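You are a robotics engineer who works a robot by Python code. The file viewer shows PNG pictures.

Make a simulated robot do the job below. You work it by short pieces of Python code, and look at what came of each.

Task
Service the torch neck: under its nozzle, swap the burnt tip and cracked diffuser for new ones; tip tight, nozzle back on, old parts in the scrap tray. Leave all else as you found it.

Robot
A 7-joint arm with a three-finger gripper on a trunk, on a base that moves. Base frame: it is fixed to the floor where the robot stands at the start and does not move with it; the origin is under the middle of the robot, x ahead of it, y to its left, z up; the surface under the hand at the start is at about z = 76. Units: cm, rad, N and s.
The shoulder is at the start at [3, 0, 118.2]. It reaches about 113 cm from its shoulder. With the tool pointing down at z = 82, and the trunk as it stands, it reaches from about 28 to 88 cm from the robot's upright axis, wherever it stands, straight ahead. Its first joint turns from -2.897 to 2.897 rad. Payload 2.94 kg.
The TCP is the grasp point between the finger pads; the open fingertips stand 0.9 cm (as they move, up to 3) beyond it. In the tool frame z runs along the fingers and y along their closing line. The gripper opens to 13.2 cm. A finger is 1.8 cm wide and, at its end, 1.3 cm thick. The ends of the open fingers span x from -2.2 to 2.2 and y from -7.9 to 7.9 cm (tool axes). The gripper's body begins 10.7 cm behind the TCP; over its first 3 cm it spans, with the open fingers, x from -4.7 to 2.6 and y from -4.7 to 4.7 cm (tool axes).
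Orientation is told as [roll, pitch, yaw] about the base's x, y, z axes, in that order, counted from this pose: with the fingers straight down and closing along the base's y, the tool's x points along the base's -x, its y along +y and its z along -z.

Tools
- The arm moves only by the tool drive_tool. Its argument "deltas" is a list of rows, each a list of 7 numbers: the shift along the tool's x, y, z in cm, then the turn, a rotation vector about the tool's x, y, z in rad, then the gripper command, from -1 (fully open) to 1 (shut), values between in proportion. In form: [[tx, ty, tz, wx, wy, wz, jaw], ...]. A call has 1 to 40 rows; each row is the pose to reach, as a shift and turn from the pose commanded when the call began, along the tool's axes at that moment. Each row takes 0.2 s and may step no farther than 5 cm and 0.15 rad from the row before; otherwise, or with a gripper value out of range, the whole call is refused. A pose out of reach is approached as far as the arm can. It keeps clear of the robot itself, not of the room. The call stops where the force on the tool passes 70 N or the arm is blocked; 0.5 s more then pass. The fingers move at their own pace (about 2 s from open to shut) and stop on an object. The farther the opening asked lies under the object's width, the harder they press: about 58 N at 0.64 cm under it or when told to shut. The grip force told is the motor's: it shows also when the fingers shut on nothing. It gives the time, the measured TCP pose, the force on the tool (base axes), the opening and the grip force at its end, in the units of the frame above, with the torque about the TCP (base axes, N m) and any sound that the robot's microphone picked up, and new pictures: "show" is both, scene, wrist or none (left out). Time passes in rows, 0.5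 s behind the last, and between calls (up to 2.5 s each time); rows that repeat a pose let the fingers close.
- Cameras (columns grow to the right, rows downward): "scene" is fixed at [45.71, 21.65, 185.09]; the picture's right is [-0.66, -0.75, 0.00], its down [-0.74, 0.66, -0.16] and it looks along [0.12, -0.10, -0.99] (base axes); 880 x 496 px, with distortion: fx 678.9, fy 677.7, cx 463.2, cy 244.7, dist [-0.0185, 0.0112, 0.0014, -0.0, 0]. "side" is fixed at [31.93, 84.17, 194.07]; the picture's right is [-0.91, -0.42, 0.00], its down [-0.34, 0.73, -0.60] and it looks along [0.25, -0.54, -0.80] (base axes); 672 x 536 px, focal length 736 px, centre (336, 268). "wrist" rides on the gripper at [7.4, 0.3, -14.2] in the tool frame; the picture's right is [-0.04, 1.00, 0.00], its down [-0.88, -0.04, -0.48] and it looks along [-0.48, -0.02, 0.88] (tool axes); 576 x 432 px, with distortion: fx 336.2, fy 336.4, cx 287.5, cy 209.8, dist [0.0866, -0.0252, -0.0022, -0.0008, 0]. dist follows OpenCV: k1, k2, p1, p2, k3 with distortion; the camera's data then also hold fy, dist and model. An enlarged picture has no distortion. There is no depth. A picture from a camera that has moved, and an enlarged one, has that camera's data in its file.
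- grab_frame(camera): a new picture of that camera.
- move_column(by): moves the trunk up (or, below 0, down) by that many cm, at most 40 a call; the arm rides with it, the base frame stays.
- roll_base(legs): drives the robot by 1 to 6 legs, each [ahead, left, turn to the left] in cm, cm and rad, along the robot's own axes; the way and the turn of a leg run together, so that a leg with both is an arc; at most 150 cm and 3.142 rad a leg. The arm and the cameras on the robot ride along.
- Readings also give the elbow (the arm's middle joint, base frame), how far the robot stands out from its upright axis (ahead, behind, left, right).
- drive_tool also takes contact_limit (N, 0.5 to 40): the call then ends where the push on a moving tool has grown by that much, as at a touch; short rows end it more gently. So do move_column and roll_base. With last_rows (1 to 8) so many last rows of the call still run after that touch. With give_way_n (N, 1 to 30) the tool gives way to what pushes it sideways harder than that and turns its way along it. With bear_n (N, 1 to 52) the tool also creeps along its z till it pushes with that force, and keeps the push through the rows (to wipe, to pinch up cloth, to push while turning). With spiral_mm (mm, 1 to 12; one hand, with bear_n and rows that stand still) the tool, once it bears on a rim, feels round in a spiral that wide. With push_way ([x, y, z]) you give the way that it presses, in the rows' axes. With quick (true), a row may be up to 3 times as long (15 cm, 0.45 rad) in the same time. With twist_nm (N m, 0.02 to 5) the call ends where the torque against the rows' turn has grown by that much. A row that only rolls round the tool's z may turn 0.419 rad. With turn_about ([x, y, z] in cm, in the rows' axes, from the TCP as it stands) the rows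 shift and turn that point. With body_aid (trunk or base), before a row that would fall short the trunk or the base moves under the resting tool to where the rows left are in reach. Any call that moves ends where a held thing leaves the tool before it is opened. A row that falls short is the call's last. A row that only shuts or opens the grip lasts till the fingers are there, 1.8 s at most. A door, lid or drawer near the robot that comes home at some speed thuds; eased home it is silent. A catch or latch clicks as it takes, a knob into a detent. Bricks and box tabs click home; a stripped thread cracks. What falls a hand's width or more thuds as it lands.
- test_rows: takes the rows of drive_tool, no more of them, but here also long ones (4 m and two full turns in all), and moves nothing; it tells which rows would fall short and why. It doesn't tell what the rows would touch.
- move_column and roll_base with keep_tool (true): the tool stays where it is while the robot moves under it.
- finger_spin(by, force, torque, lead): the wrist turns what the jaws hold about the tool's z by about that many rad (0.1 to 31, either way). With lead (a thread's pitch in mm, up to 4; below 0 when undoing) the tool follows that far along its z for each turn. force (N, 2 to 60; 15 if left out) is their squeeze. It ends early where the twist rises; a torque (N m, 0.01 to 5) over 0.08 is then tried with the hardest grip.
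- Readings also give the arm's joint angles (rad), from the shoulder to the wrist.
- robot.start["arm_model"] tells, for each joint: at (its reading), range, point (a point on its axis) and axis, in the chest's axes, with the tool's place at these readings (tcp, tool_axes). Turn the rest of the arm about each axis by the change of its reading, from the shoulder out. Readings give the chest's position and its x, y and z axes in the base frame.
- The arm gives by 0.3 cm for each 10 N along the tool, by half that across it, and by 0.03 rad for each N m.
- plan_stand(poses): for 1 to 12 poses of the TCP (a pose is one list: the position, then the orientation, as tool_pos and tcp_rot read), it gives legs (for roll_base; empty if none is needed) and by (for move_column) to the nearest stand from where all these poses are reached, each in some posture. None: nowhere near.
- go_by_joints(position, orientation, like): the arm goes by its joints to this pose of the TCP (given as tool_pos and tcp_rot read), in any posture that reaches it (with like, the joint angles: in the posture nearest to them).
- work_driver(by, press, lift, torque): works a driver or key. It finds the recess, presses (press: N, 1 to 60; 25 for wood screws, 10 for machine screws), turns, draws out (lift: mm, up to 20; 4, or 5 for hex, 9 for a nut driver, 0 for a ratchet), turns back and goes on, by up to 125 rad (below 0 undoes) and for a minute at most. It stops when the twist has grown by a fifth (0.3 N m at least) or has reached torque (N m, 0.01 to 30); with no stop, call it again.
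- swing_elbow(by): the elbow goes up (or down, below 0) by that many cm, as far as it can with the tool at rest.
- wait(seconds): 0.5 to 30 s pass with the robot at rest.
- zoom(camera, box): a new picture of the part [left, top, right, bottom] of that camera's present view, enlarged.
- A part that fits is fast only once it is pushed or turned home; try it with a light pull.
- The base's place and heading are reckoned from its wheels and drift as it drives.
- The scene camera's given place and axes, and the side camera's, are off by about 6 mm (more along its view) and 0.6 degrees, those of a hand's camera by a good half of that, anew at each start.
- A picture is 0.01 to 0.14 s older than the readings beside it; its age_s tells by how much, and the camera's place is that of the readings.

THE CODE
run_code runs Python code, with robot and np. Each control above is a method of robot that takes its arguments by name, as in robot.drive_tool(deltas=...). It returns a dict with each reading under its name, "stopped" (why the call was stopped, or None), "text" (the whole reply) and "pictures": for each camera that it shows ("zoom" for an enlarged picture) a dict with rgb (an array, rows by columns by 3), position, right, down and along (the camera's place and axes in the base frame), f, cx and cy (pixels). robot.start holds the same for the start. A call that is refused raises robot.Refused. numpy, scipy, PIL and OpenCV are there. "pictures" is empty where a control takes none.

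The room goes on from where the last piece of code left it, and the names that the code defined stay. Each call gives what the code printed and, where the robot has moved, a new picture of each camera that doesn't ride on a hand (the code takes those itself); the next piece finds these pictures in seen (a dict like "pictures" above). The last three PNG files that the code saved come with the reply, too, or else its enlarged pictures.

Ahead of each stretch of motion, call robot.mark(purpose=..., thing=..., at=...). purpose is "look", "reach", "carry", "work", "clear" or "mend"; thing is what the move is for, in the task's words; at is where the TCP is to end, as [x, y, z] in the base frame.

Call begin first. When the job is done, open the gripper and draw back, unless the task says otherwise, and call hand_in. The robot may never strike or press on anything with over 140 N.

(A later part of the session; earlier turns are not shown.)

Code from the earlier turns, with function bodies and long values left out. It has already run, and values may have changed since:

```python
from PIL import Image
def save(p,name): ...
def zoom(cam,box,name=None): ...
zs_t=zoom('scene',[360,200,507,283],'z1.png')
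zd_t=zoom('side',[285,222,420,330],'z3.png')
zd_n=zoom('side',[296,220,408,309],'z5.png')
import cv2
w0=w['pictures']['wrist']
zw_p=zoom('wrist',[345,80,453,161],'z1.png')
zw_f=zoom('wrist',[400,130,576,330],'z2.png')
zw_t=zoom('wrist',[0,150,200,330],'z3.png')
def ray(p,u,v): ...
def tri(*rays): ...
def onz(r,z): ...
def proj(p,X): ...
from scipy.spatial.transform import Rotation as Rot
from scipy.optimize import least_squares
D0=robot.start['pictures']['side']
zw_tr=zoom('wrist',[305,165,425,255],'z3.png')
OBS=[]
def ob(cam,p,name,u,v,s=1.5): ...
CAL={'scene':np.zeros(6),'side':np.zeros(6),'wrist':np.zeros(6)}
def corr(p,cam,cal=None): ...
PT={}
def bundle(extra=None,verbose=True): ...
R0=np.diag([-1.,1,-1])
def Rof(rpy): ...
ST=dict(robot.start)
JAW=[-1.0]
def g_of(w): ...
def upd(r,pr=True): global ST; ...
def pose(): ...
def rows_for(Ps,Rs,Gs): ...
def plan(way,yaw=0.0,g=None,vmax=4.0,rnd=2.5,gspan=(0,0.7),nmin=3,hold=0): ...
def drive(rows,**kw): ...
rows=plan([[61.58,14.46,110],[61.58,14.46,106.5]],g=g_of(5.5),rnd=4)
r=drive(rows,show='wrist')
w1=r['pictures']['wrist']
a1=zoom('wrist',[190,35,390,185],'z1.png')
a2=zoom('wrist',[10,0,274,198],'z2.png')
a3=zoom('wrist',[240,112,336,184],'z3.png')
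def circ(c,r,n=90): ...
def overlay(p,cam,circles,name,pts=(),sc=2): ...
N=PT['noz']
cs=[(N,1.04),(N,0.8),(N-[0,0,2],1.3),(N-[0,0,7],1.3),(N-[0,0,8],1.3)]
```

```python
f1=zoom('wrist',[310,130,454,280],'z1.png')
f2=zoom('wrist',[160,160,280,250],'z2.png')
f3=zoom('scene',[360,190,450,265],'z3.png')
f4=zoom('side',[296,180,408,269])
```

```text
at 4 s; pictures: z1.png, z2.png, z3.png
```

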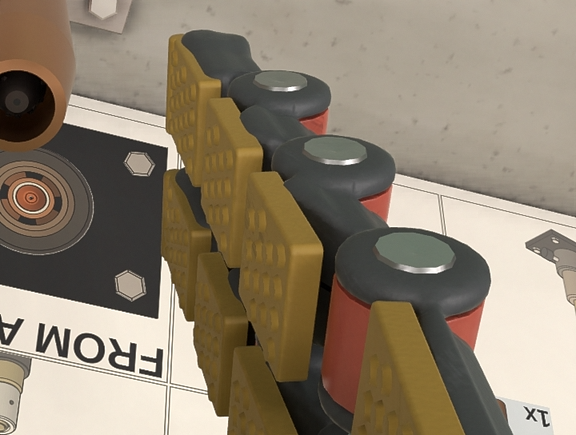

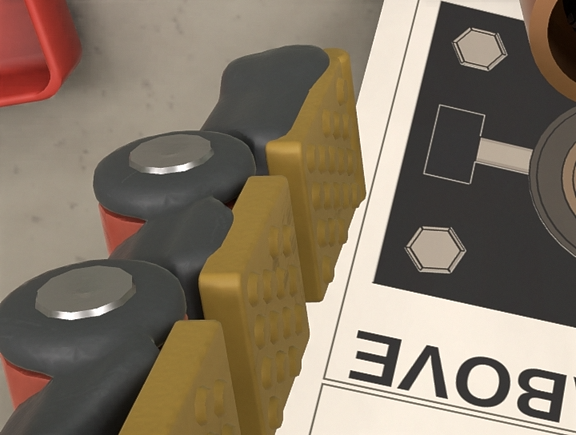

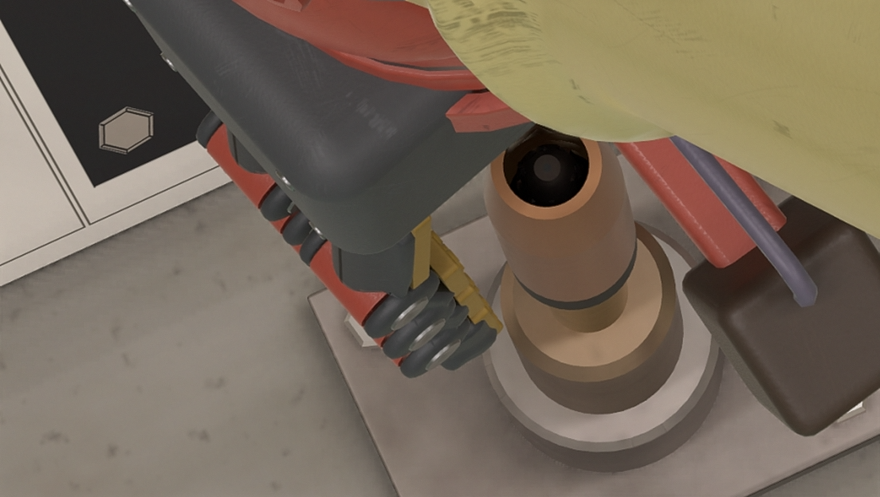

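```python
def tray_(p,u,v,cam='wrist',st=None):
    o,d=ray(corr(p,cam),u,v)
    P,R=pose() if st is None else (np.array(st['tool_pos']),Rof(st['tcp_rot']))
    return R.T@(o-P),R.T@d
def onax(r,k,val):
    o,d=r;return o+d*(val-o[k])/d[k]
print('near finger tip corner x=2.2',onax(tray_(f1,168,36),0,2.15))
print('near finger tip corner x=0.4',onax(tray_(f1,166,128),0,0.45))
print('far finger tip corner x=-0.4',onax(tray_(f1,162,170),0,-0.45))
print('far finger tip corner x=-2.2',onax(tray_(f1,161,250),0,-2.15))
print('near pad upper',onax(tray_(f1,199,80),0,2.2),'far pad upper',onax(tray_(f1,190,232),0,-0.4))
print('thumb tip',onax(tray_(f2,350,50),0,0.85),onax(tray_(f2,366,200),0,-0.85))
print('thumb pad upper',onax(tray_(f2,302,143),0,0.9),onax(tray_(f2,322,301),0,-0.9))
print('thumb pad2',onax(tray_(f2,288,178),0,0.9),onax(tray_(f2,241,276),0,0.9))
print('finger pad2',onax(tray_(f1,205,100),0,2.2),onax(tray_(f1,236,148),0,2.2))
print('open: finger',onax(tray_(zw_f,254,48,st=robot.start),0,2.15),onax(tray_(zw_f,242,125,st=robot.start),0,0.45),onax(tray_(zw_f,235,160,st=robot.start),0,-0.45),onax(tray_(zw_f,224,230,st=robot.start),0,-2.15))
print('open: thumb',onax(tray_(zw_t,365,95,st=robot.start),0,0.85),onax(tray_(zw_t,384,173,st=robot.start),0,-0.85))
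save(f4,'z1.png')
```

```text
near finger tip corner x=2.2 [2.15  2.855 2.85 ]
near finger tip corner x=0.4 [0.45  2.857 2.702]
far finger tip corner x=-0.4 [-0.45   2.825  2.807]
far finger tip corner x=-2.2 [-2.15   2.849  2.726]
near pad upper [2.2   3.    0.359] far pad upper [-0.4    2.955  0.21 ]
thumb tip [ 0.85  -2.797  2.802] [-0.85  -2.759  2.463]
thumb pad upper [ 0.9   -2.891  0.23 ] [-0.9   -2.921  0.269]
thumb pad2 [ 0.9   -2.89  -0.547] [ 0.9   -2.953 -2.401]
finger pad2 [ 2.2    2.947 -0.514] [ 2.2    3.054 -2.308]
open: finger [2.15  6.656 0.72 ] [0.45  6.62  0.581] [-0.45   6.632  0.661] [-2.15   6.546  0.411]
open: thumb [ 0.85  -6.746  0.62 ] [-0.85  -6.697  0.471]
at 4 s; pictures: z1.png
```

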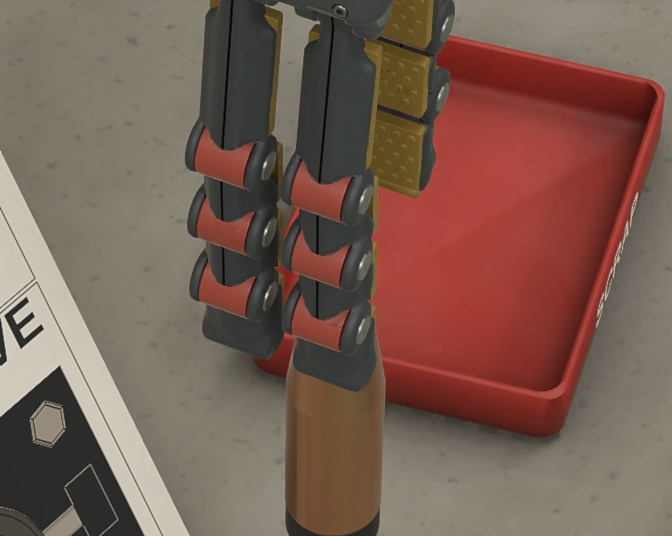

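```python
AX=np.array([61.53,14.64])
robot.mark(purpose='reach',thing='nozzle',at=[61.53,14.64,99.0])
rows=plan([[*AX,99.0]],g=g_of(4.2),vmax=2.0,gspan=(0,1))
r=drive(rows,show='wrist')
w2=r['pictures']['wrist'];st2=r
b1=zoom('wrist',[190,30,390,180],'z1.png')
b2=zoom('wrist',[178,140,398,305],'z2.png')
b3=zoom('side',[296,200,408,289],'z3.png')
```

```text
t 6.0 pos [61.5, 14.45, 99.04] rot [0.004, 0.007, -0.001] F [0.6, 0.0, 1.1] M [0.0, 0.01, 0.0] w 4.17 gf 0.0 stop None
    joint angles: [-0.237, 0.372, 0.424, 1.536, 0.009, 0.81, 0.234]
    joints allow a turn about the tool's z of: [2.618, -3.142]
at 6 s; pictures: scene, side, z1.png, z2.png, z3.png
```

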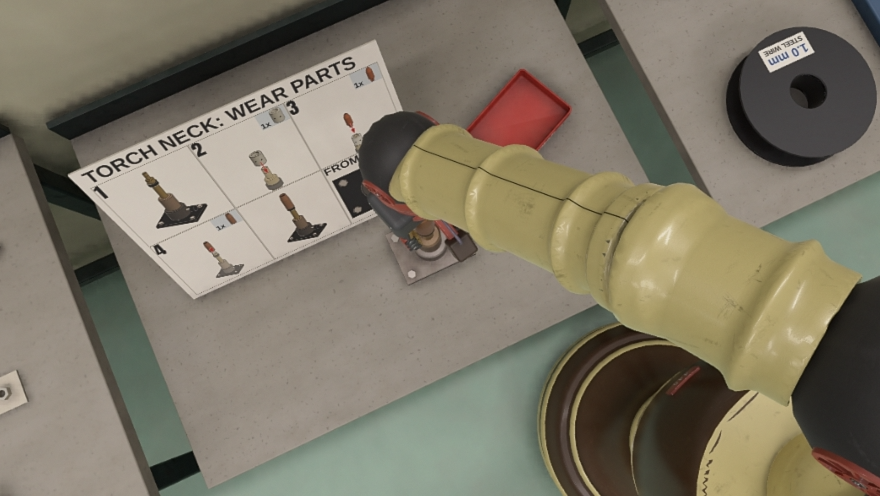

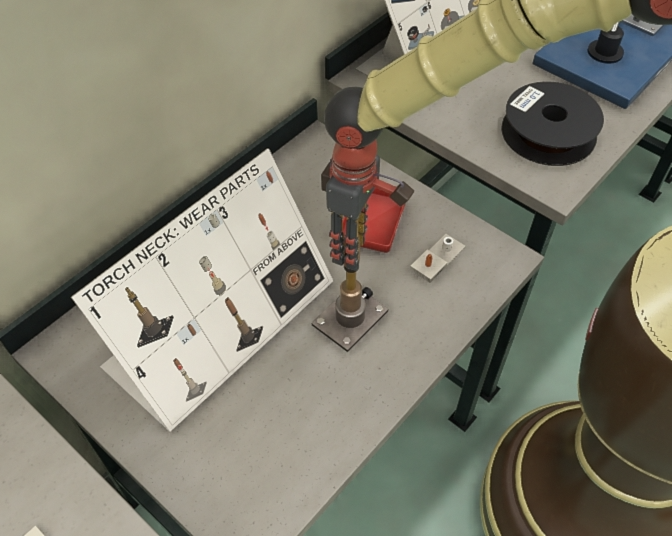

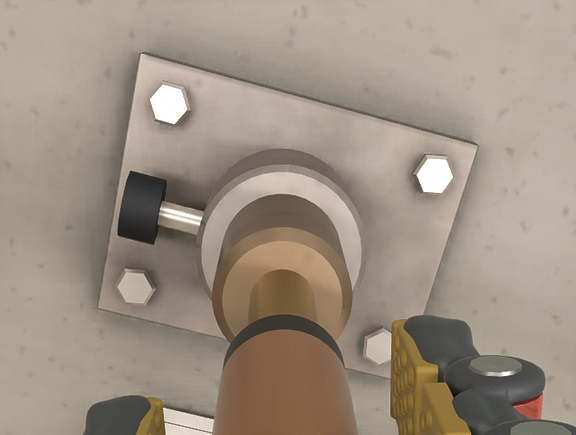

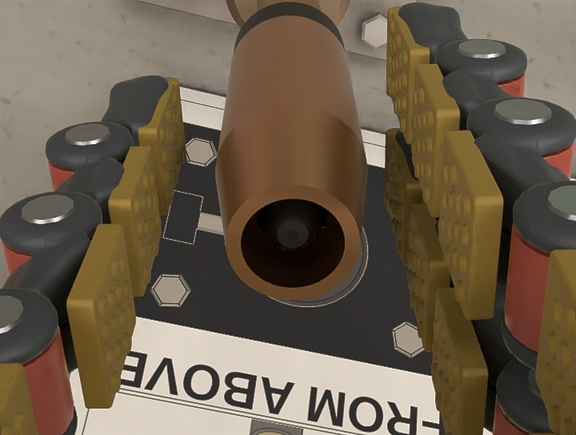

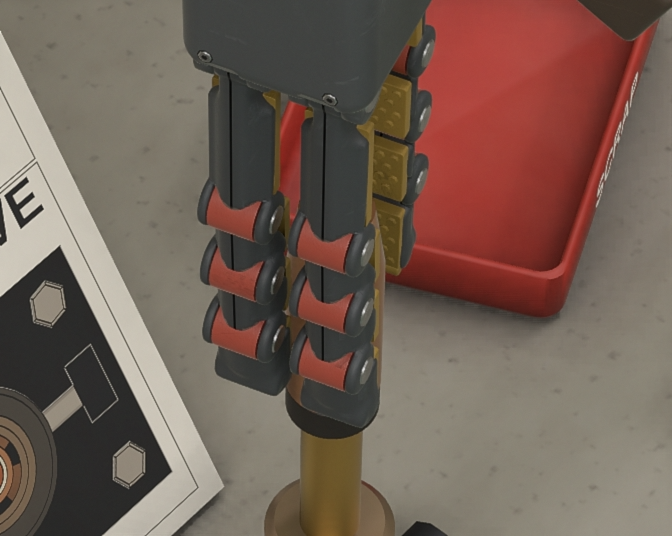

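```python
ob('wrist',b1,'bolt1',168.5,104);ob('wrist',b1,'bolt2',434.5,174.5);ob('wrist',b1,'bolt4',135,286.5)
ob('wrist',b1,'p1',140,53);ob('wrist',b1,'p2',479,146);ob('wrist',b1,'p4',98,308)
ob('wrist',b2,'noz',292.5,242);ob('wrist',b2,'otip',292,234.5)
VIEW={}
def vkey(p): return tuple(np.round(p['position'],2))
def corr(p,cam,cal=None,view=None):
    c=(cal or CAL)[cam]
    R=np.stack([p['right'],p['down'],p['along']],1).astype(float)
    U,_,Vt=np.linalg.svd(R);R=U@Vt
    pos=np.array(p['position'],float)
    if cam=='wrist':
        vv=(view if view is not None else VIEW).get(vkey(p))
        if vv is not None:
            tcp=pos+R@TCP_IN_CAM
            dR=Rot.from_rotvec(vv[3:]).as_matrix()
            pos=tcp+vv[:3]+dR@(pos-tcp);R=dR@R
    q=dict(p); q['position']=pos+R@c[:3]
    R2=R@Rot.from_rotvec(c[3:]).as_matrix()
    q['right'],q['down'],q['along']=R2.T
    return q
Rw=np.stack([w2['right'],w2['down'],w2['along']],1);TCP_IN_CAM=Rw.T@(np.array(st2['tool_pos'])-w2['position'])
Rw0=np.stack([w0['right'],w0['down'],w0['along']],1);print(TCP_IN_CAM,Rw0.T@(np.array(robot.start['tool_pos'])-w0['position']))
RTC=Rot.from_matrix([Rof(st2['tcp_rot']).T@Rw,Rof(robot.start['tcp_rot']).T@Rw0]).mean().as_matrix()
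print(Rof(st2['tcp_rot']).T@Rw,Rof(robot.start['tcp_rot']).T@Rw0)
def bundle(extra=None,verbose=True,show=None):
    names=sorted({o[2] for o in OBS})
    X0=[tri(*[ray(corr(o[1],o[0]),o[3],o[4]) for o in OBS if o[2]==n])[0] for n in names]
    cams=['scene','side','wrist']
    vs=list(dict.fromkeys(vkey(o[1]) for o in OBS if o[0]=='wrist'))
    n0=18+3*len(names)
    def unpack(x):
        return {c:x[6*i:6*i+6] for i,c in enumerate(cams)},{n:x[18+3*i:21+3*i] for i,n in enumerate(names)},{v:x[n0+6*i:n0+6*i+6] for i,v in enumerate(vs)}
    sig={'scene':[.4,.4,.7,.006,.006,.006],'side':[.4,.4,.7,.006,.006,.006],'wrist':[.2,.2,.35,.0035,.0035,.0035]}
    groups={}
    for i,o in enumerate(OBS): groups.setdefault((o[0],vkey(o[1]),o[1]['f'],o[1]['cx'],o[1]['cy']),[]).append(i)
    def res(x):
        cal,P,V=unpack(x);r=np.zeros((len(OBS),2))
        for k,idx in groups.items():
            o=OBS[idx[0]]
            uv=proj(corr(o[1],o[0],cal,V),np.array([P[OBS[i][2]] for i in idx]))
            r[idx]=(uv-np.array([OBS[i][3:5] for i in idx]))/np.array([[OBS[i][5]] for i in idx])
        r=list(r.ravel())
        for c in cams: r+=list(cal[c]/sig[c])
        for v in vs: r+=list(V[v]/[.03,.03,.03,.002,.002,.002])
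        for grp in (['b1','b2'],['b3','b4','b5','b6'],['bolt1','bolt2','bolt3','bolt4'],['p1','p2','p3','p4']):
            r+=[(P[g][2]-P[grp[0]][2])/0.01 for g in grp[1:]]
        r+=[(P[g][2]-P['t1'][2])/0.05 for g in ['t2','t3','t4']]
        m=np.mean([P['bolt%d'%i] for i in (1,2,3,4)],0)
        for n in ('noz','otip','post','odif'):
            if n in P: r+=list((P[n]-m)[:2]/0.02)
        if extra: r+=list(extra(cal,P,V))
        return np.array(r)
    x0=np.concatenate([CAL[c] for c in cams]+X0+[VIEW.get(v,np.zeros(6)) for v in vs])
    s=least_squares(res,x0,loss='soft_l1',f_scale=2,x_scale='jac')
    cal,P,V=unpack(s.x);CAL.update(cal);PT.update(P);VIEW.update(V)
    sd=np.sqrt(np.diag(np.linalg.inv(s.jac.T@s.jac)))
    if verbose:
        for c in cams: print(c,np.round(cal[c],4).tolist())
        for v in vs: print([float(a) for a in v],np.round(V[v],4).tolist())
        for i,n in enumerate(names):
            if n in (show or ('noz','otip','tip','dif','b1','b3','post','odif')): print(n,P[n],sd[18+3*i:21+3*i])
        r=res(s.x)[:2*len(OBS)].reshape(-1,2)
        print('rms',np.sqrt((r**2).mean()),[(o[0],o[2],np.round(q,1).tolist()) for o,q in zip(OBS,r) if abs(q).max()>2])
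OBS[:]=[o[:5]+(o[5]*0.5,) for o in OBS]
bundle()
P,R=pose();print('noz in tool',R.T@(PT['noz']-P))
print('finger',onax(tray_(b2,387,7),0,2.15),onax(tray_(b2,387,129),0,-0.45),'thumb',onax(tray_(b2,179,79),0,0.85))
```

```text
[-0.116 -0.3   15.891] [-0.007 -0.121 16.009]
[[-0.046 -0.878 -0.476]
 [ 0.999 -0.041 -0.021]
 [-0.002 -0.476  0.879]] [[-0.044 -0.878 -0.477]
 [ 0.999 -0.039 -0.02 ]
 [-0.001 -0.477  0.879]]
scene [0.1027, 0.0205, 0.2668, -0.0054, -0.0005, 0.0007]
side [-0.2407, 0.4452, -0.4141, -0.0004, -0.0014, 0.001]
wrist [-0.1051, 0.0309, -0.033, 0.0043, 0.0005, -0.0033]
[39.06, -21.09, 127.39] [-0.0007, 0.0067, -0.0001, 0.001, 0.0003, 0.0006]
[53.83, 15.1, 120.93] [0.1038, -0.0184, 0.0235, -0.0, 0.0005, -0.0006]
[54.31, 14.83, 113.21] [-0.0978, 0.0089, -0.022, -0.0011, 0.0004, 0.0011]
b1 [ 51.957 -12.382  76.624] [0.215 0.193 0.29 ]
b3 [55.376 -0.895 77.558] [0.21  0.189 0.29 ]
dif [50.46  -8.836 79.062] [0.211 0.191 0.288]
noz [ 61.545  14.559 101.271] [0.205 0.184 0.278]
otip [ 61.553  14.556 101.025] [0.205 0.184 0.278]
tip [52.294 -2.578 80.814] [0.208 0.189 0.287]
rms 0.6288595561474376 [('wrist', 'p1', [2.2, 3.0])]
noz in tool [-0.029  0.118 -2.231]
finger [2.15  2.081 2.827] [-0.45   2.106  2.77 ] thumb [ 0.85  -2.126  2.748]
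at 6 s; pictures: none, as the robot has not moved
```

```python
st1={'tool_pos':[61.41, 14.59, 106.84],'tcp_rot':[-0.003, -0.005, -0.001]}
for ww,st in ((w0,robot.start),(w1,st1),(w2,st2),(b1,st2),(b2,st2)):
    print(ww['position'],st['tool_pos'],Rof(st['tcp_rot']).T@(ww['position']-np.array(st['tool_pos'])),ww['age_s'])
rr=robot.grab_frame(camera='wrist');print(rr.keys(),rr['pictures']['wrist']['position'])
print(st2['text'])
```

```text
[ 39.06 -21.09 127.39] [46.54, -21.43, 113.24] [  7.523   0.318 -14.128] 0.034
[ 53.83  15.1  120.93] [61.41, 14.59, 106.84] [  7.51    0.46  -14.129] 0.039
[ 54.31  14.83 113.21] [61.5, 14.45, 99.04] [  7.289   0.429 -14.118] 0.022
[ 54.31  14.83 113.21] [61.5, 14.45, 99.04] [  7.289   0.429 -14.118] 0.022
[ 54.31  14.83 113.21] [61.5, 14.45, 99.04] [  7.289   0.429 -14.118] 0.022
dict_keys(['stopped', 'text', 'taken', 'pictures']) [ 54.31  14.83 113.21]
time: 6.0
tool_pos: [61.5, 14.45, 99.04]
tcp_rot: [0.004, 0.007, -0.001]
contact_force: [0.6, 0.0, 1.1]
moment: [0.0, 0.01, 0.0]
gripper_width: 4.17
gripper_force: 0.0
joint angles: [-0.237, 0.372, 0.424, 1.536, 0.009, 0.81, 0.234]
elbow: [29.31, 6.16, 151.45]
joints allow a turn about the tool's z of: [2.618, -3.142]
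trunk travel left (down, up): [-24.6, 29.4]
robot x, y, heading: [-0.08, 0.21, -0.005]
stands out: [67.7, 27.0, 27.6, 27.0]
chest position: [0.57, 0.31, 118.03]
chest axes: [[1.0, 0.0, -0.0049], [0.0, 1.0, -0.002], [0.0049, 0.002, 1.0]]
at 6 s; pictures: none, as the robot has not moved
```

```python
OFF=np.array([7.42,0.34,-14.16])
def fixp(p,st=None):
    st=st or ST
    p['position']=np.array(st['tool_pos'])+np.stack([p['right'],p['down'],p['along']],1)@RTC.T@OFF
    return p
m_={(39.06,-21.09,127.39):robot.start,(53.83,15.1,120.93):st1,(54.31,14.83,113.21):st2}
for o in OBS:
    if o[0]=='wrist': fixp(o[1],m_[tuple(float(a) for a in vkey(o[1]))])
for p in (w0,zw_p,zw_f,zw_t,zw_tr,w1,a1,a2,a3,f1,f2,w2,b1,b2): fixp(p,m_[tuple(float(a) for a in vkey(p))])
TCP_IN_CAM=-RTC.T@OFF
def zoom(cam,box,name=None):
    r=robot.zoom(camera=cam,box=[int(round(b)) for b in box])
    p=r['pictures']['zoom']
    if cam=='wrist': p['pos0']=p['position'];fixp(p)
    if name: save(p,name)
    return p
VIEW.clear();bundle()
P,R=pose();print('noz in tool',R.T@(PT['noz']-P))
print('finger',onax(tray_(b2,387,7),0,2.15),onax(tray_(b2,387,129),0,-0.45),'thumb',onax(tray_(b2,179,79),0,0.85))
```

```text
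scene [0.1437, -0.0162, 0.2998, -0.0053, -0.0005, -0.0001]
side [-0.1675, 0.4225, -0.2597, 0.0003, -0.0016, 0.0003]
wrist [-0.0648, 0.0465, -0.1308, 0.004, 0.0007, -0.0041]
[39.15, -21.08, 127.42] [-0.0052, 0.0032, -0.0016, 0.0005, 0.001, 0.0006]
[53.94, 15.01, 120.97] [0.0026, -0.0111, 0.0026, 0.0002, 0.0008, -0.0006]
[54.19, 14.75, 113.26] [0.003, 0.0063, 0.0004, -0.0009, -0.0005, 0.0011]
b1 [ 51.972 -12.368  76.852] [0.216 0.188 0.293]
b3 [55.373 -0.905 77.778] [0.21  0.185 0.293]
dif [50.475 -8.83  79.284] [0.212 0.186 0.291]
noz [ 61.523  14.517 101.398] [0.203 0.179 0.28 ]
otip [ 61.531  14.514 101.153] [0.203 0.179 0.281]
tip [52.3   -2.585 81.029] [0.208 0.184 0.29 ]
rms 0.6211953576765621 [('wrist', 'p1', [2.1, 3.0])]
noz in tool [-0.007  0.076 -2.358]
finger [2.15  2.054 2.811] [-0.45   2.076  2.702] thumb [ 0.85  -2.183  2.692]
at 6 s; pictures: none, as the robot has not moved
```

```python
robot.mark(purpose='reach',thing='nozzle',at=[61.52,14.53,99.0])
rows=plan([[61.52,14.53,99.0]],yaw=[0.001,0.002,0],g=g_of(2.1),nmin=4,gspan=(0,1),hold=3)
r=drive(rows,show='none');st3=r
c2=zoom('wrist',[178,120,398,285],'z2.png')
c3=zoom('side',[296,200,408,289],'z3.png')
```

```text
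t 9.0 pos [61.62, 14.6, 98.86] rot [-0.006, -0.003, 0.006] F [0.5, -3.9, -0.1] M [-0.11, -0.02, -0.01] w 2.63 gf 32.8 stop None
    mean force: [1.0, -2.89, 0.11]
    joint angles: [-0.246, 0.37, 0.428, 1.538, -0.009, 0.799, 0.246]
    joints allow a turn about the tool's z of: [2.618, -3.142]
at 9 s; pictures: scene, side, z2.png, z3.png
```

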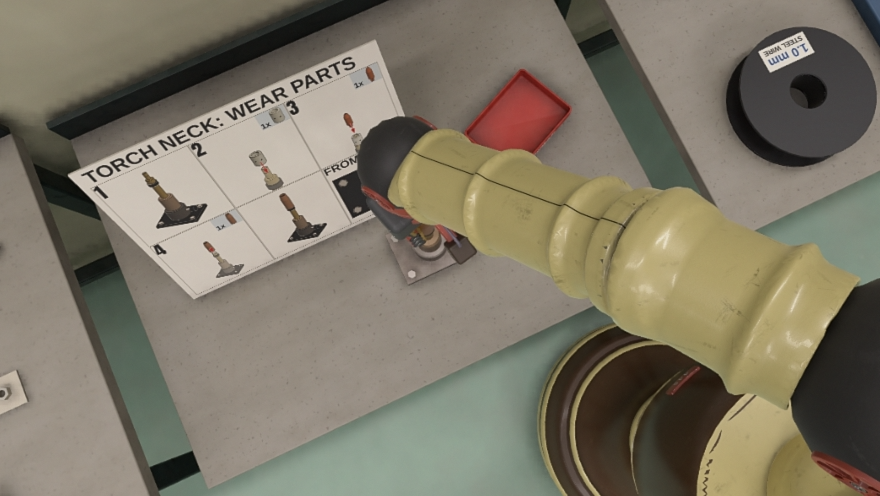

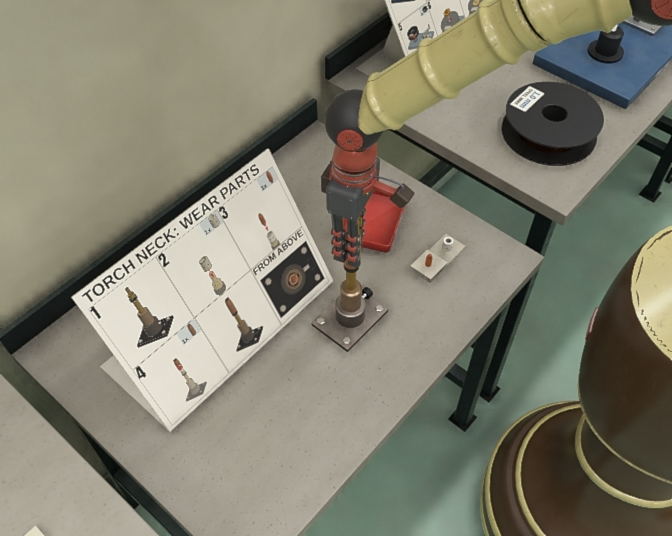

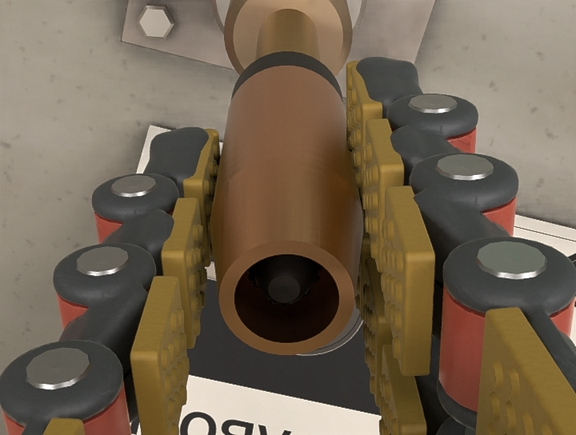

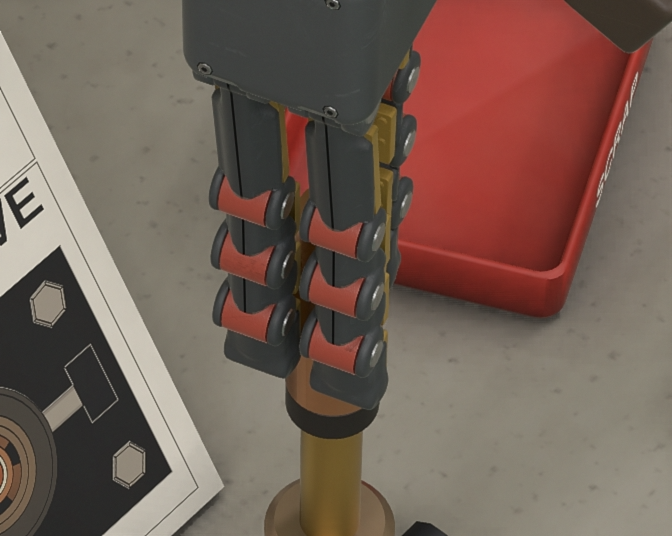

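```python
# history of commanded steps, to estimate the commanded pose
def step_of(st,P,rpy):
    p,R=np.array(st['tool_pos']),Rof(st['tcp_rot'])
    return np.r_[R.T@(np.array(P)-p),Rot.from_matrix(R.T@Rof(rpy)).as_rotvec()]
HIST=[(np.zeros(6),robot.start),(step_of(robot.start,[61.58,14.46,106.5],[0,0,0]),st1),(step_of(st1,[61.53,14.64,99],[0,0,0]),st2),(step_of(st2,[61.52,14.53,99],[.001,.002,0]),st3)]
def cmdfit(pr=False):
    st=HIST[0][1];p0,Q0=np.array(st['tool_pos']),Rof(st['tcp_rot'])
    def chain(x):
        p=p0+x[:3];R=Rot.from_rotvec(x[3:]).as_matrix()@Q0;E=[]
        for s,m in HIST:
            p=p+R@s[:3];R=R@Rot.from_rotvec(s[3:6]).as_matrix()
            E.append(np.r_[np.array(m['tool_pos'])-p,Rot.from_matrix(Rof(m['tcp_rot'])@R.T).as_rotvec()])
        return p,R,np.array(E)
    s=least_squares(lambda x:(chain(x)[2]/[.07,.07,.07,.004,.004,.004]).ravel(),np.zeros(6),x_scale=[.1]*3+[.005]*3,loss='soft_l1',f_scale=2)
    p,R,E=chain(s.x)
    if pr: print('cmd',p,np.round(Rot.from_matrix(R@R0.T).as_euler('xyz'),4).tolist());print(E)
    return p,R
cmdfit(True)
def mpose(): return np.array(ST['tool_pos'],float),Rof(ST['tcp_rot'])
def pose(): return cmdfit()
def tray_(p,u,v,cam='wrist',st=None):
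    o,d=ray(corr(p,cam),u,v);st=st or ST
    P,R=np.array(st['tool_pos']),Rof(st['tcp_rot'])
    return R.T@(o-P),R.T@d
def reset_hist(r): HIST[:]=[(np.zeros(6),r)]
def drive(rows,**kw):
    kw.setdefault('show','none')
    r=robot.drive_tool(deltas=rows,**kw);JAW[0]=rows[-1][6]
    if r['stopped'] or 'bear_n' in kw or 'give_way_n' in kw: reset_hist(r)
    else: HIST.append((np.array(rows[-1][:6]),r))
    return upd(r)
pc,Rc=pose()
robot.mark(purpose='work',thing='nozzle',at=[61.55,14.52,107.5])
zs=np.r_[0.15,0.35,0.6,0.9,1.2,1.6,np.arange(2,8.6,0.5)]
Ps=[np.r_[pc[:2]+(np.array([61.55,14.52])-pc[:2])*min(1,z/1.5),pc[2]+z] for z in zs]
r=drive(rows_for(Ps,[None]*len(Ps),[JAW[0]]*len(Ps)),contact_limit=25)
cmdfit(True)
c2=zoom('wrist',[178,60,398,285],'z2.png')
c3=zoom('side',[296,200,408,289],'z3.png')
```

```text
cmd [61.58  14.633 98.893] [0.001, -0.0026, 0.0039]
[[ 0.07   0.025 -0.196 -0.001  0.003 -0.002]
 [-0.049  0.119  0.067 -0.004 -0.002 -0.003]
 [-0.06  -0.103  0.107 -0.     0.005 -0.004]
 [ 0.04  -0.033 -0.033 -0.007 -0.     0.002]]
t 13.5 pos [61.62, 14.5, 107.33] rot [-0.002, -0.001, 0.008] F [0.2, 0.3, -1.5] M [-0.01, 0.04, -0.01] w 2.63 gf 33.4 stop None
    joint angles: [-0.243, 0.293, 0.361, 1.525, -0.002, 0.955, 0.237]
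    joints allow a turn about the tool's z of: [2.618, -3.142]
    heard: pop
cmd [ 61.565  14.517 107.373] [0.0004, -0.0022, 0.0042]
[[ 0.044  0.028 -0.204 -0.     0.002 -0.002]
 [-0.063  0.123  0.087 -0.003 -0.003 -0.003]
 [-0.072 -0.095  0.128  0.001  0.004 -0.004]
 [ 0.029 -0.025 -0.012 -0.006 -0.001  0.002]
 [ 0.055 -0.017 -0.043 -0.002  0.001  0.004]]
at 13 s; pictures: scene, side, z2.png, z3.png
```

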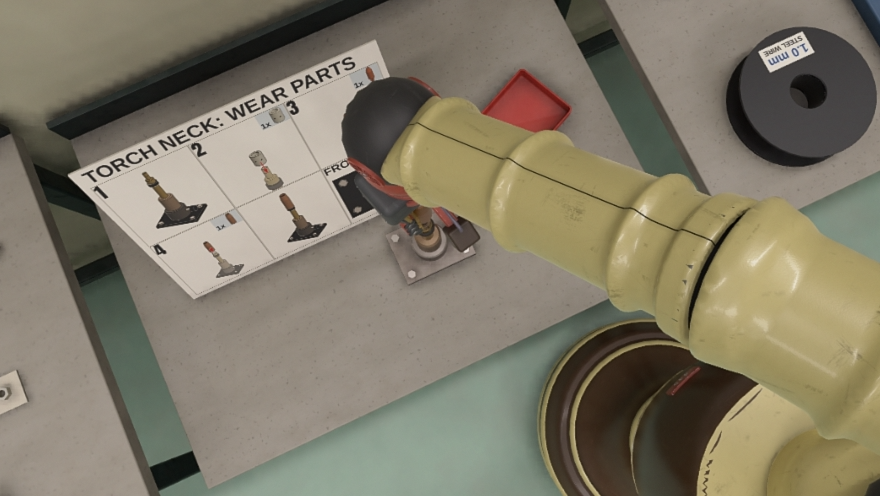

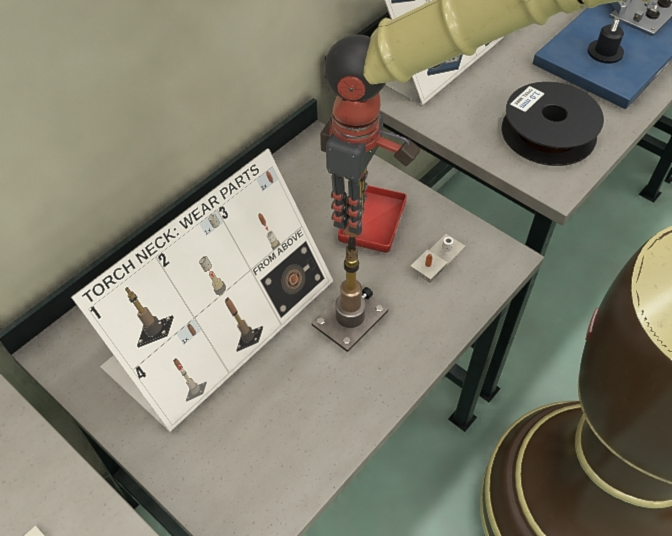

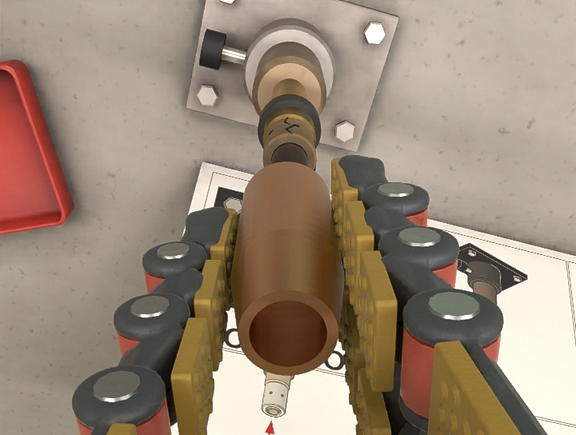

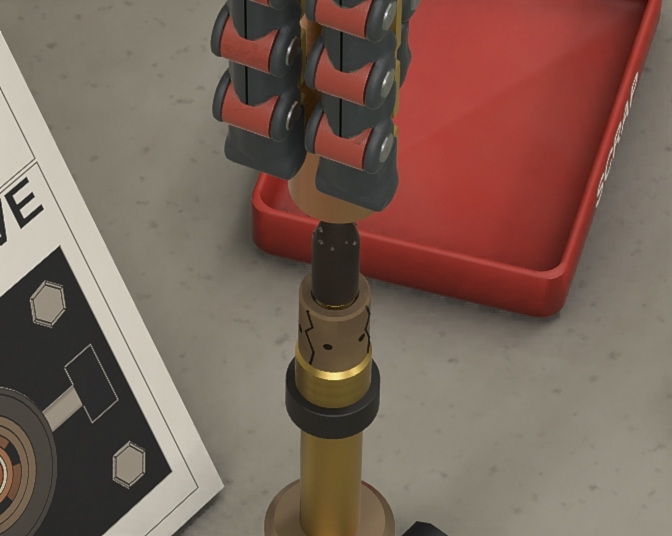

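```python
st4=ST
d1=zoom('wrist',[220,35,360,145]);d2=zoom('wrist',[240,160,336,265]);d3=zoom('side',[296,215,408,304])
Pm,Rm=mpose()
A=PT['otip']
cs=[(A-[0,0,3.25],.64),(A-[0,0,3.5],.97),(A-[0,0,5.9],.97),(A-[0,0,7.35],1.35),(A-[0,0,1],.64),(PT['noz']+[0,-.1,107.33-98.86-7.6],1.35)]
overlay(d3,'side',cs,'z1.png')
robot.mark(purpose='carry',thing='nozzle',at=[57,28,81.3])
rows=plan([[57,28,108.3],[57,28,82.6]],yaw=[0,-0.002,0.004],rnd=6,vmax=4.0)
print(len(rows))
r=drive(rows)
e1=zoom('wrist',[178,60,398,285],'z2.png')
u,v=proj(corr(D0,'side'),[57,28,79])[0]
e2=zoom('side',[u-56,v-45,u+56,v+44],'z3.png')
```

```text
14
t 16.7 pos [56.99, 27.93, 82.61] rot [-0.002, -0.001, 0.005] F [-0.6, 0.0, -0.8] M [-0.05, -0.05, -0.01] w 2.63 gf 33.2 stop None
    joint angles: [-0.478, 0.593, 0.539, 1.443, -0.005, 0.559, 0.476]
    joints allow a turn about the tool's z of: [2.443, -3.491]
at 17 s; pictures: scene, side, z1.png, z2.png, z3.png
```

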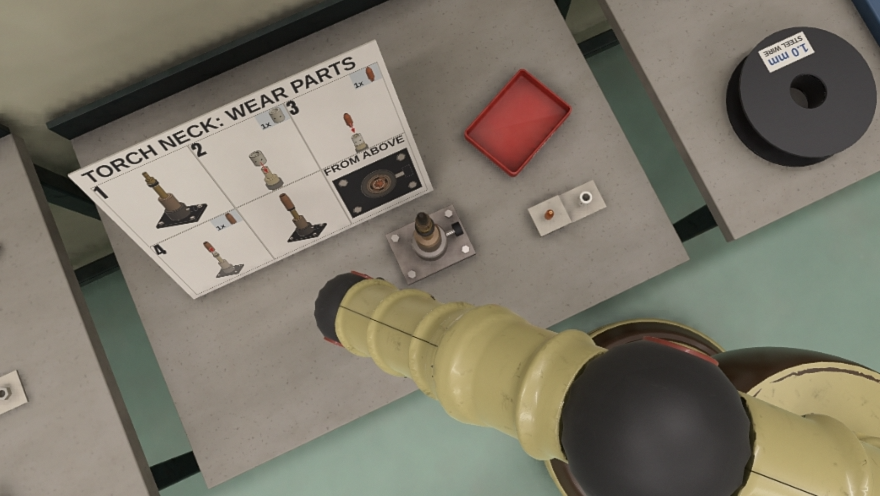

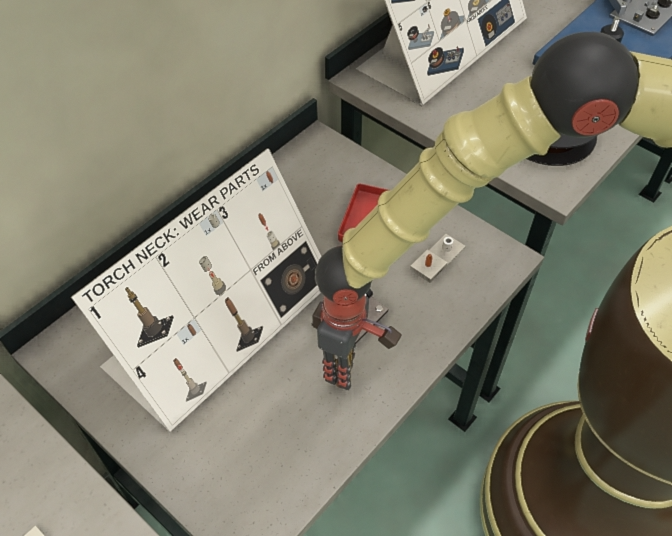

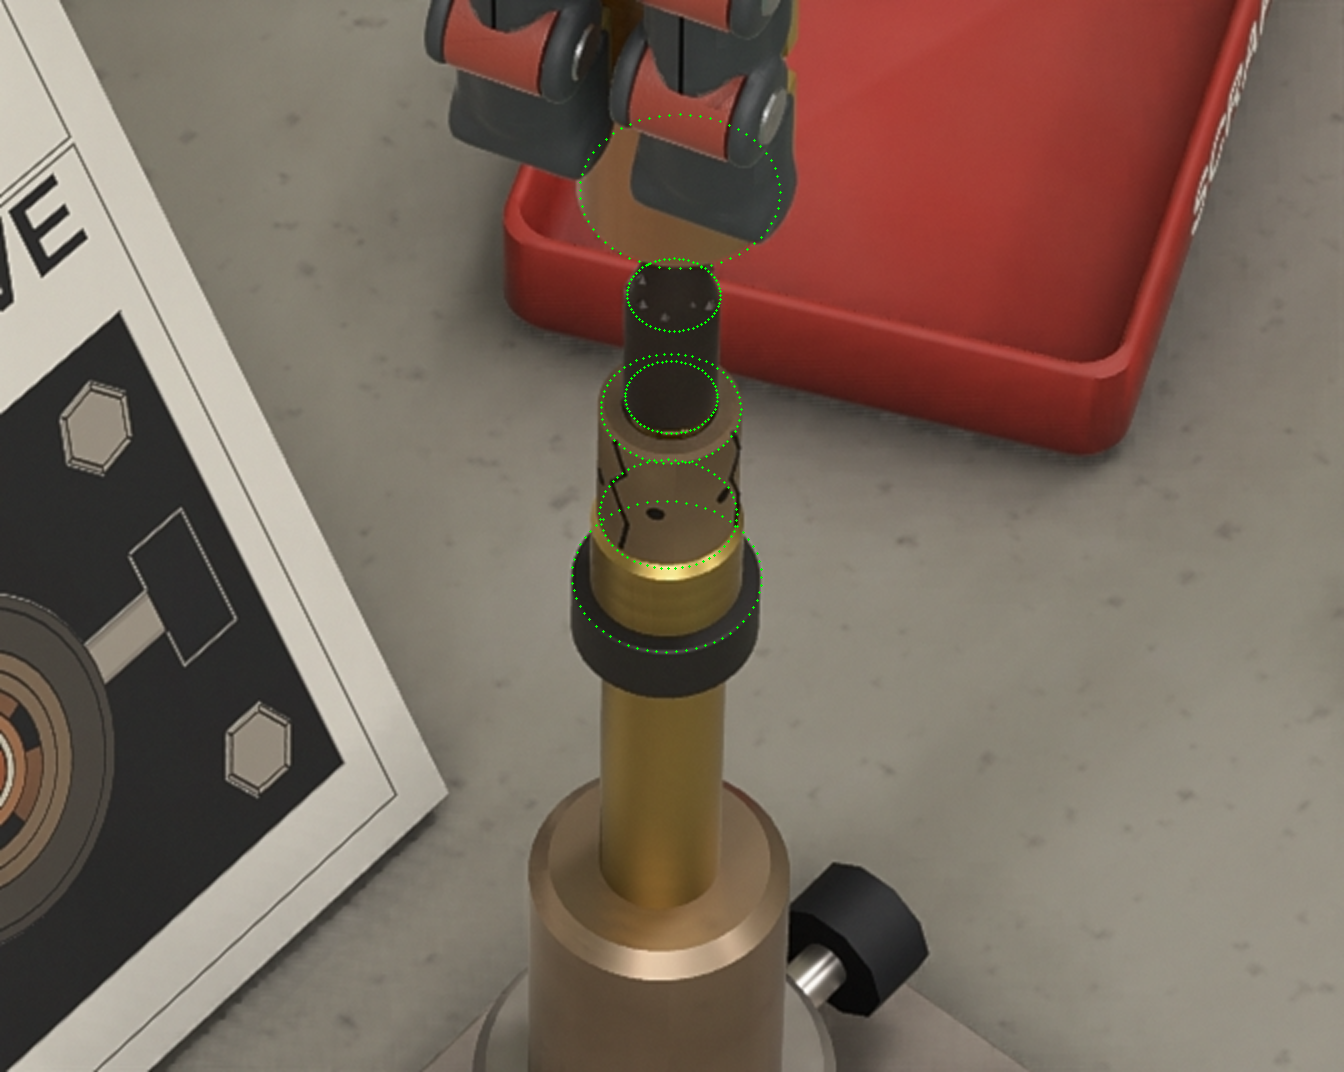

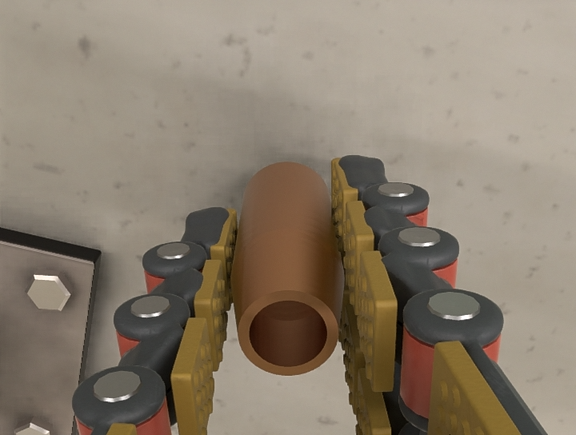

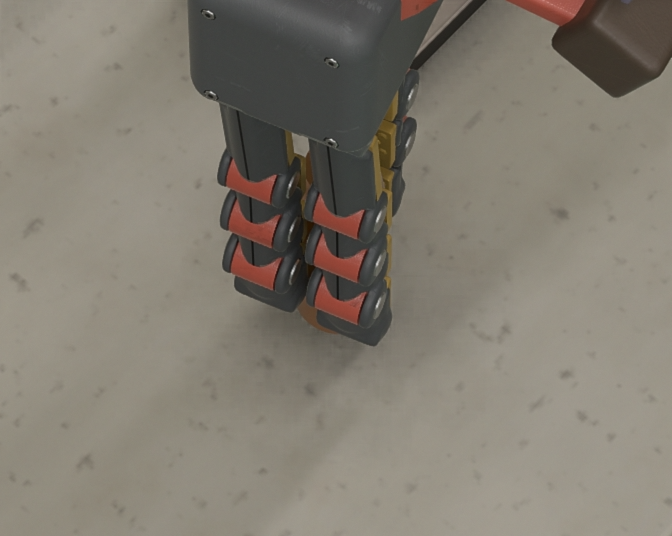

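```python
g_sc=zoom('scene',[360,190,507,273],'z1.png')
def line(P1,step,g=None):
    p,R=pose();P1=np.array(P1,float)
    n=int(max(1,np.ceil(np.linalg.norm(P1-p)/step)))
    return rows_for([p+(P1-p)*(i+1)/n for i in range(n)],[None]*n,[JAW[0] if g is None else g]*n)
pc,Rc=cmdfit(True)
Rcmd_before=Rc.copy()
r=drive(line([pc[0],pc[1],80.4],0.14),contact_limit=3)
st5=r
e1=zoom('wrist',[178,60,398,285],'z2.png')
```

```text
cmd [56.992 27.973 82.595] [-0.0007, -0.0018, 0.0042]
[[ 0.039  0.035 -0.235  0.     0.002 -0.002]
 [-0.062  0.132  0.084 -0.003 -0.003 -0.003]
 [-0.069 -0.08   0.124  0.001  0.004 -0.004]
 [ 0.032 -0.01  -0.016 -0.006 -0.001  0.002]
 [ 0.057 -0.008 -0.046 -0.002  0.001  0.004]
 [-0.002 -0.043  0.015 -0.001  0.001  0.001]]
t 19.4 pos [57.0, 28.05, 81.34] rot [-0.003, -0.001, 0.008] F [0.9, 0.6, 0.2] M [-0.01, -0.03, 0.03] w 2.63 gf 33.5 stop stopped in row 11: the force on the tool changed by as much as was asked; the commanded pose now lies on the row's line, as far along as the tool got
    joint angles: [-0.48, 0.613, 0.546, 1.433, -0.005, 0.545, 0.478]
    joints allow a turn about the tool's z of: [2.443, -3.491]
    stopped in row 11: the force on the tool changed by as much as was asked; the commanded pose now lies on the row's line, as far along as the tool got
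at 19 s; pictures: scene, side, z1.png, z2.png
```

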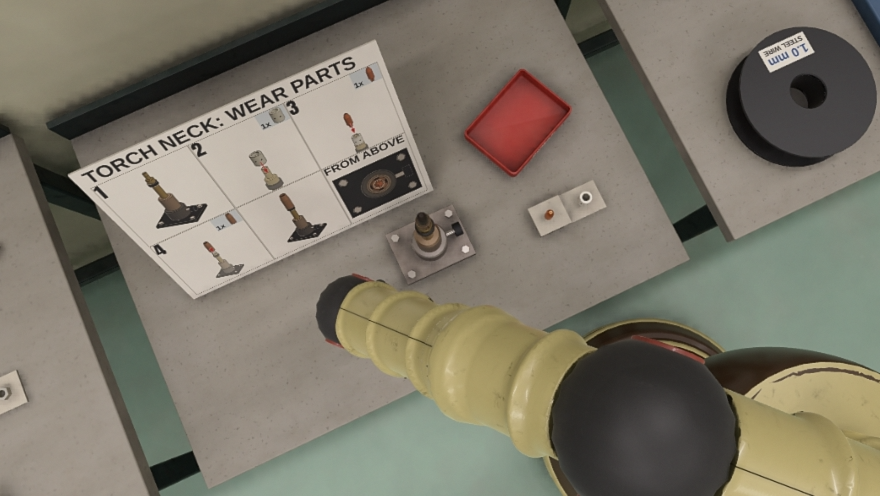

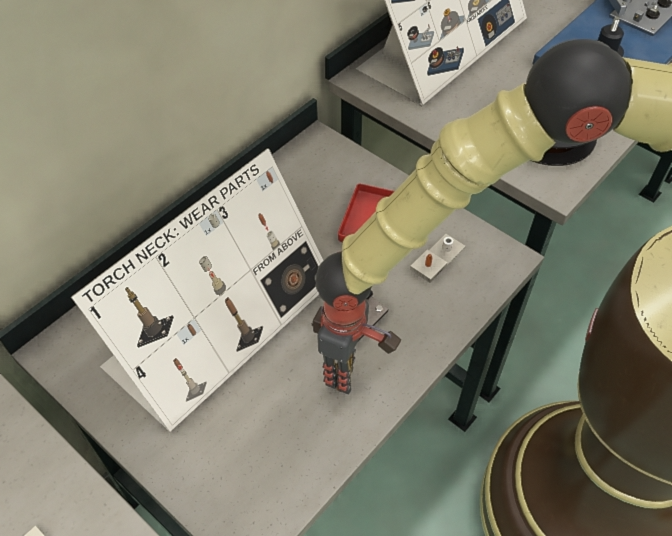

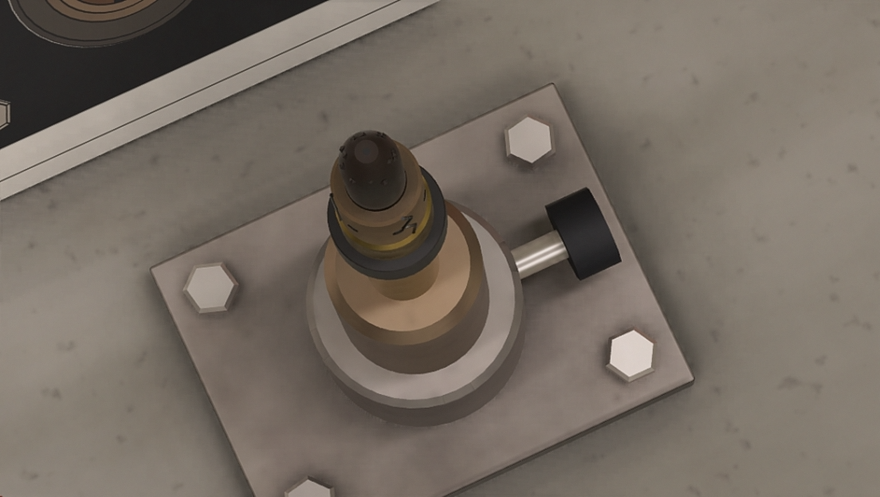

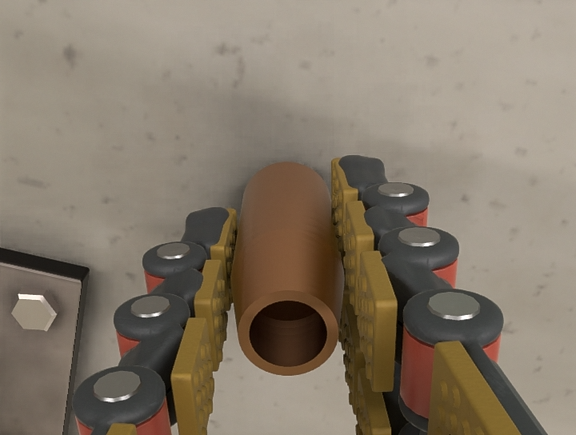

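```python
from scipy.ndimage import map_coordinates,gaussian_filter
def seed(p,R,n=4):
    m={'tool_pos':list(p),'tcp_rot':list(Rot.from_matrix(R@R0.T).as_euler('xyz'))}
    HIST[:]=[(np.zeros(6),m)]*n
seed([56.995,27.985,81.33],Rcmd_before)
def drive(rows,**kw):
    kw.setdefault('show','none')
    p,R=pose()
    r=robot.drive_tool(deltas=rows,**kw);JAW[0]=rows[-1][6]
    if 'bear_n' in kw or 'give_way_n' in kw:
        seed(r['tool_pos'],R@Rot.from_rotvec(rows[-1][3:6]).as_matrix() if 'give_way_n' not in kw and not r['stopped'] else Rof(r['tcp_rot']),1)
    elif r['stopped']:
        m=np.r_[R.T@(np.array(r['tool_pos'])-p),Rot.from_matrix(R.T@Rof(r['tcp_rot'])).as_rotvec()]
        A=np.vstack([np.zeros(6),np.array(rows)[:,:6]]);t=np.linspace(0,len(A)-1,100*len(A))
        B=np.stack([np.interp(t,np.arange(len(A)),A[:,k]) for k in range(6)],1)
        HIST.append((B[np.argmin((((B-m)*[1,1,1,5,5,5])**2).sum(1))],r))
    else: HIST.append((np.array(rows[-1][:6]),r))
    if len(HIST)>8: HIST[:]=[(np.zeros(6),HIST[-8][1])]+HIST[-7:]
    return upd(r)
def edges(p,uv,nrm,w=6,sig=1.0):
    im=gaussian_filter(np.asarray(p['rgb']).astype(float),(sig,sig,0))
    s=np.arange(-w,w+.01,.25);out=[];st=[]
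    for a,n in zip(uv,nrm):
        X=a+s[:,None]*n
        v=np.stack([map_coordinates(im[...,k],[X[:,1],X[:,0]],order=1,mode='nearest') for k in range(3)],1)
        gq=gaussian_filter(np.linalg.norm(np.gradient(v,axis=0),axis=1),2)
        i=np.argmax(gq);out.append(X[i]);st.append(gq[i])
    return np.array(out),np.array(st)
def toolcam(p,st=None):
    st=st or ST;P,R=np.array(st['tool_pos']),Rof(st['tcp_rot'])
    q=corr(p,'wrist',view={});q['position']=R.T@(q['position']-P)
    for k in ('right','down','along'): q[k]=R.T@q[k]
    return q
def fitcirc(q,c,r,arc=(0,360),free='xyr',w=6,it=3):
    # q: corrected camera; circle level in q's frame
    x=np.r_[c,r].astype(float);idx=['xyzr'.index(k) for k in free]
    arcs=arc if np.ndim(arc)==2 else [arc]
    t=np.radians(np.concatenate([np.linspace(a,b,max(8,int(abs(b-a)/4))) for a,b in arcs]))
    def pts(x,dr=0): return proj(q,x[:3]+np.stack([(x[3]+dr)*np.cos(t),(x[3]+dr)*np.sin(t),0*t],1))
    for k in range(it):
        uv=pts(x);tg=proj(q,x[:3]+np.stack([x[3]*np.cos(t+.01),x[3]*np.sin(t+.01),0*t],1))-uv
        n=np.stack([tg[:,1],-tg[:,0]],1);n/=np.linalg.norm(n,axis=1)[:,None]
        E,s=edges(q,uv,n,w if k==0 else max(2.5,w/2))
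        def res(y):
            xx=x.copy();xx[idx]=y;return ((pts(xx)-E)*n).sum(1)
        so=least_squares(res,x[idx],loss='cauchy',f_scale=.7);x[idx]=so.x
    return x,float(np.median(abs(so.fun)))
e3=zoom('wrist',[236,200,340,278])
q=toolcam(e3)
print('in-hand top inner',fitcirc(q,[0.05,-0.05,-2.5],0.83,w=14),'outer',fitcirc(q,[0.05,-0.05,-2.5],1.06,w=12))
e4=zoom('wrist',[236,130,340,208]);q=toolcam(e4)
print('in-hand bottom',fitcirc(q,[0.05,-0.05,5.05],1.35,arc=(-70,70),w=12))
print('fingers',onax(tray_(e1,332,158),0,2.15),onax(tray_(e1,236,209),0,0.85))
q=corr(a3,'wrist');print(fitcirc(q,PT['noz'],0.83),fitcirc(q,PT['noz'],1.06))
q=corr(b2,'wrist');print(fitcirc(q,PT['noz'],0.83),fitcirc(q,PT['noz'],1.06))
q=corr(zs_t,'scene');print(fitcirc(q,PT['noz'],0.83,w=4),fitcirc(q,PT['noz'],1.06,w=4))
q=corr(zd_n,'side');print(fitcirc(q,PT['noz'],0.83,w=4),fitcirc(q,PT['noz'],1.06,w=4))
save(e3,'z1.png');save(e4,'z2.png');save(d1,'z3.png')
```

```text
in-hand top inner (array([ 0.007,  0.002, -2.5  ,  0.823]), 0.2322590979953425) outer (array([ 0.008,  0.002, -2.5  ,  1.063]), 0.24952760814045039)
in-hand bottom (array([ 0.029, -0.046,  5.05 ,  1.374]), 0.19458098135753144)
fingers [2.15  1.26  2.803] [ 0.85  -1.395  2.699]
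(array([ 61.553,  14.514, 101.398,   0.819]), 0.01279000621044132) (array([ 61.554,  14.513, 101.398,   1.059]), 0.024513651764963625)
(array([ 61.56 ,  14.515, 101.398,   0.822]), 0.0026726949047096303) (array([ 61.559,  14.513, 101.398,   1.067]), 0.23590012088320558)
(array([ 61.536,  14.515, 101.398,   0.811]), 0.002554131109337433) (array([ 61.534,  14.516, 101.398,   1.053]), 0.00998081021979004)
(array([ 61.557,  14.517, 101.398,   0.806]), 0.0035079943845338114) (array([ 61.558,  14.518, 101.398,   1.055]), 0.01802870056465248)
at 19 s; pictures: z1.png, z2.png, z3.png
```

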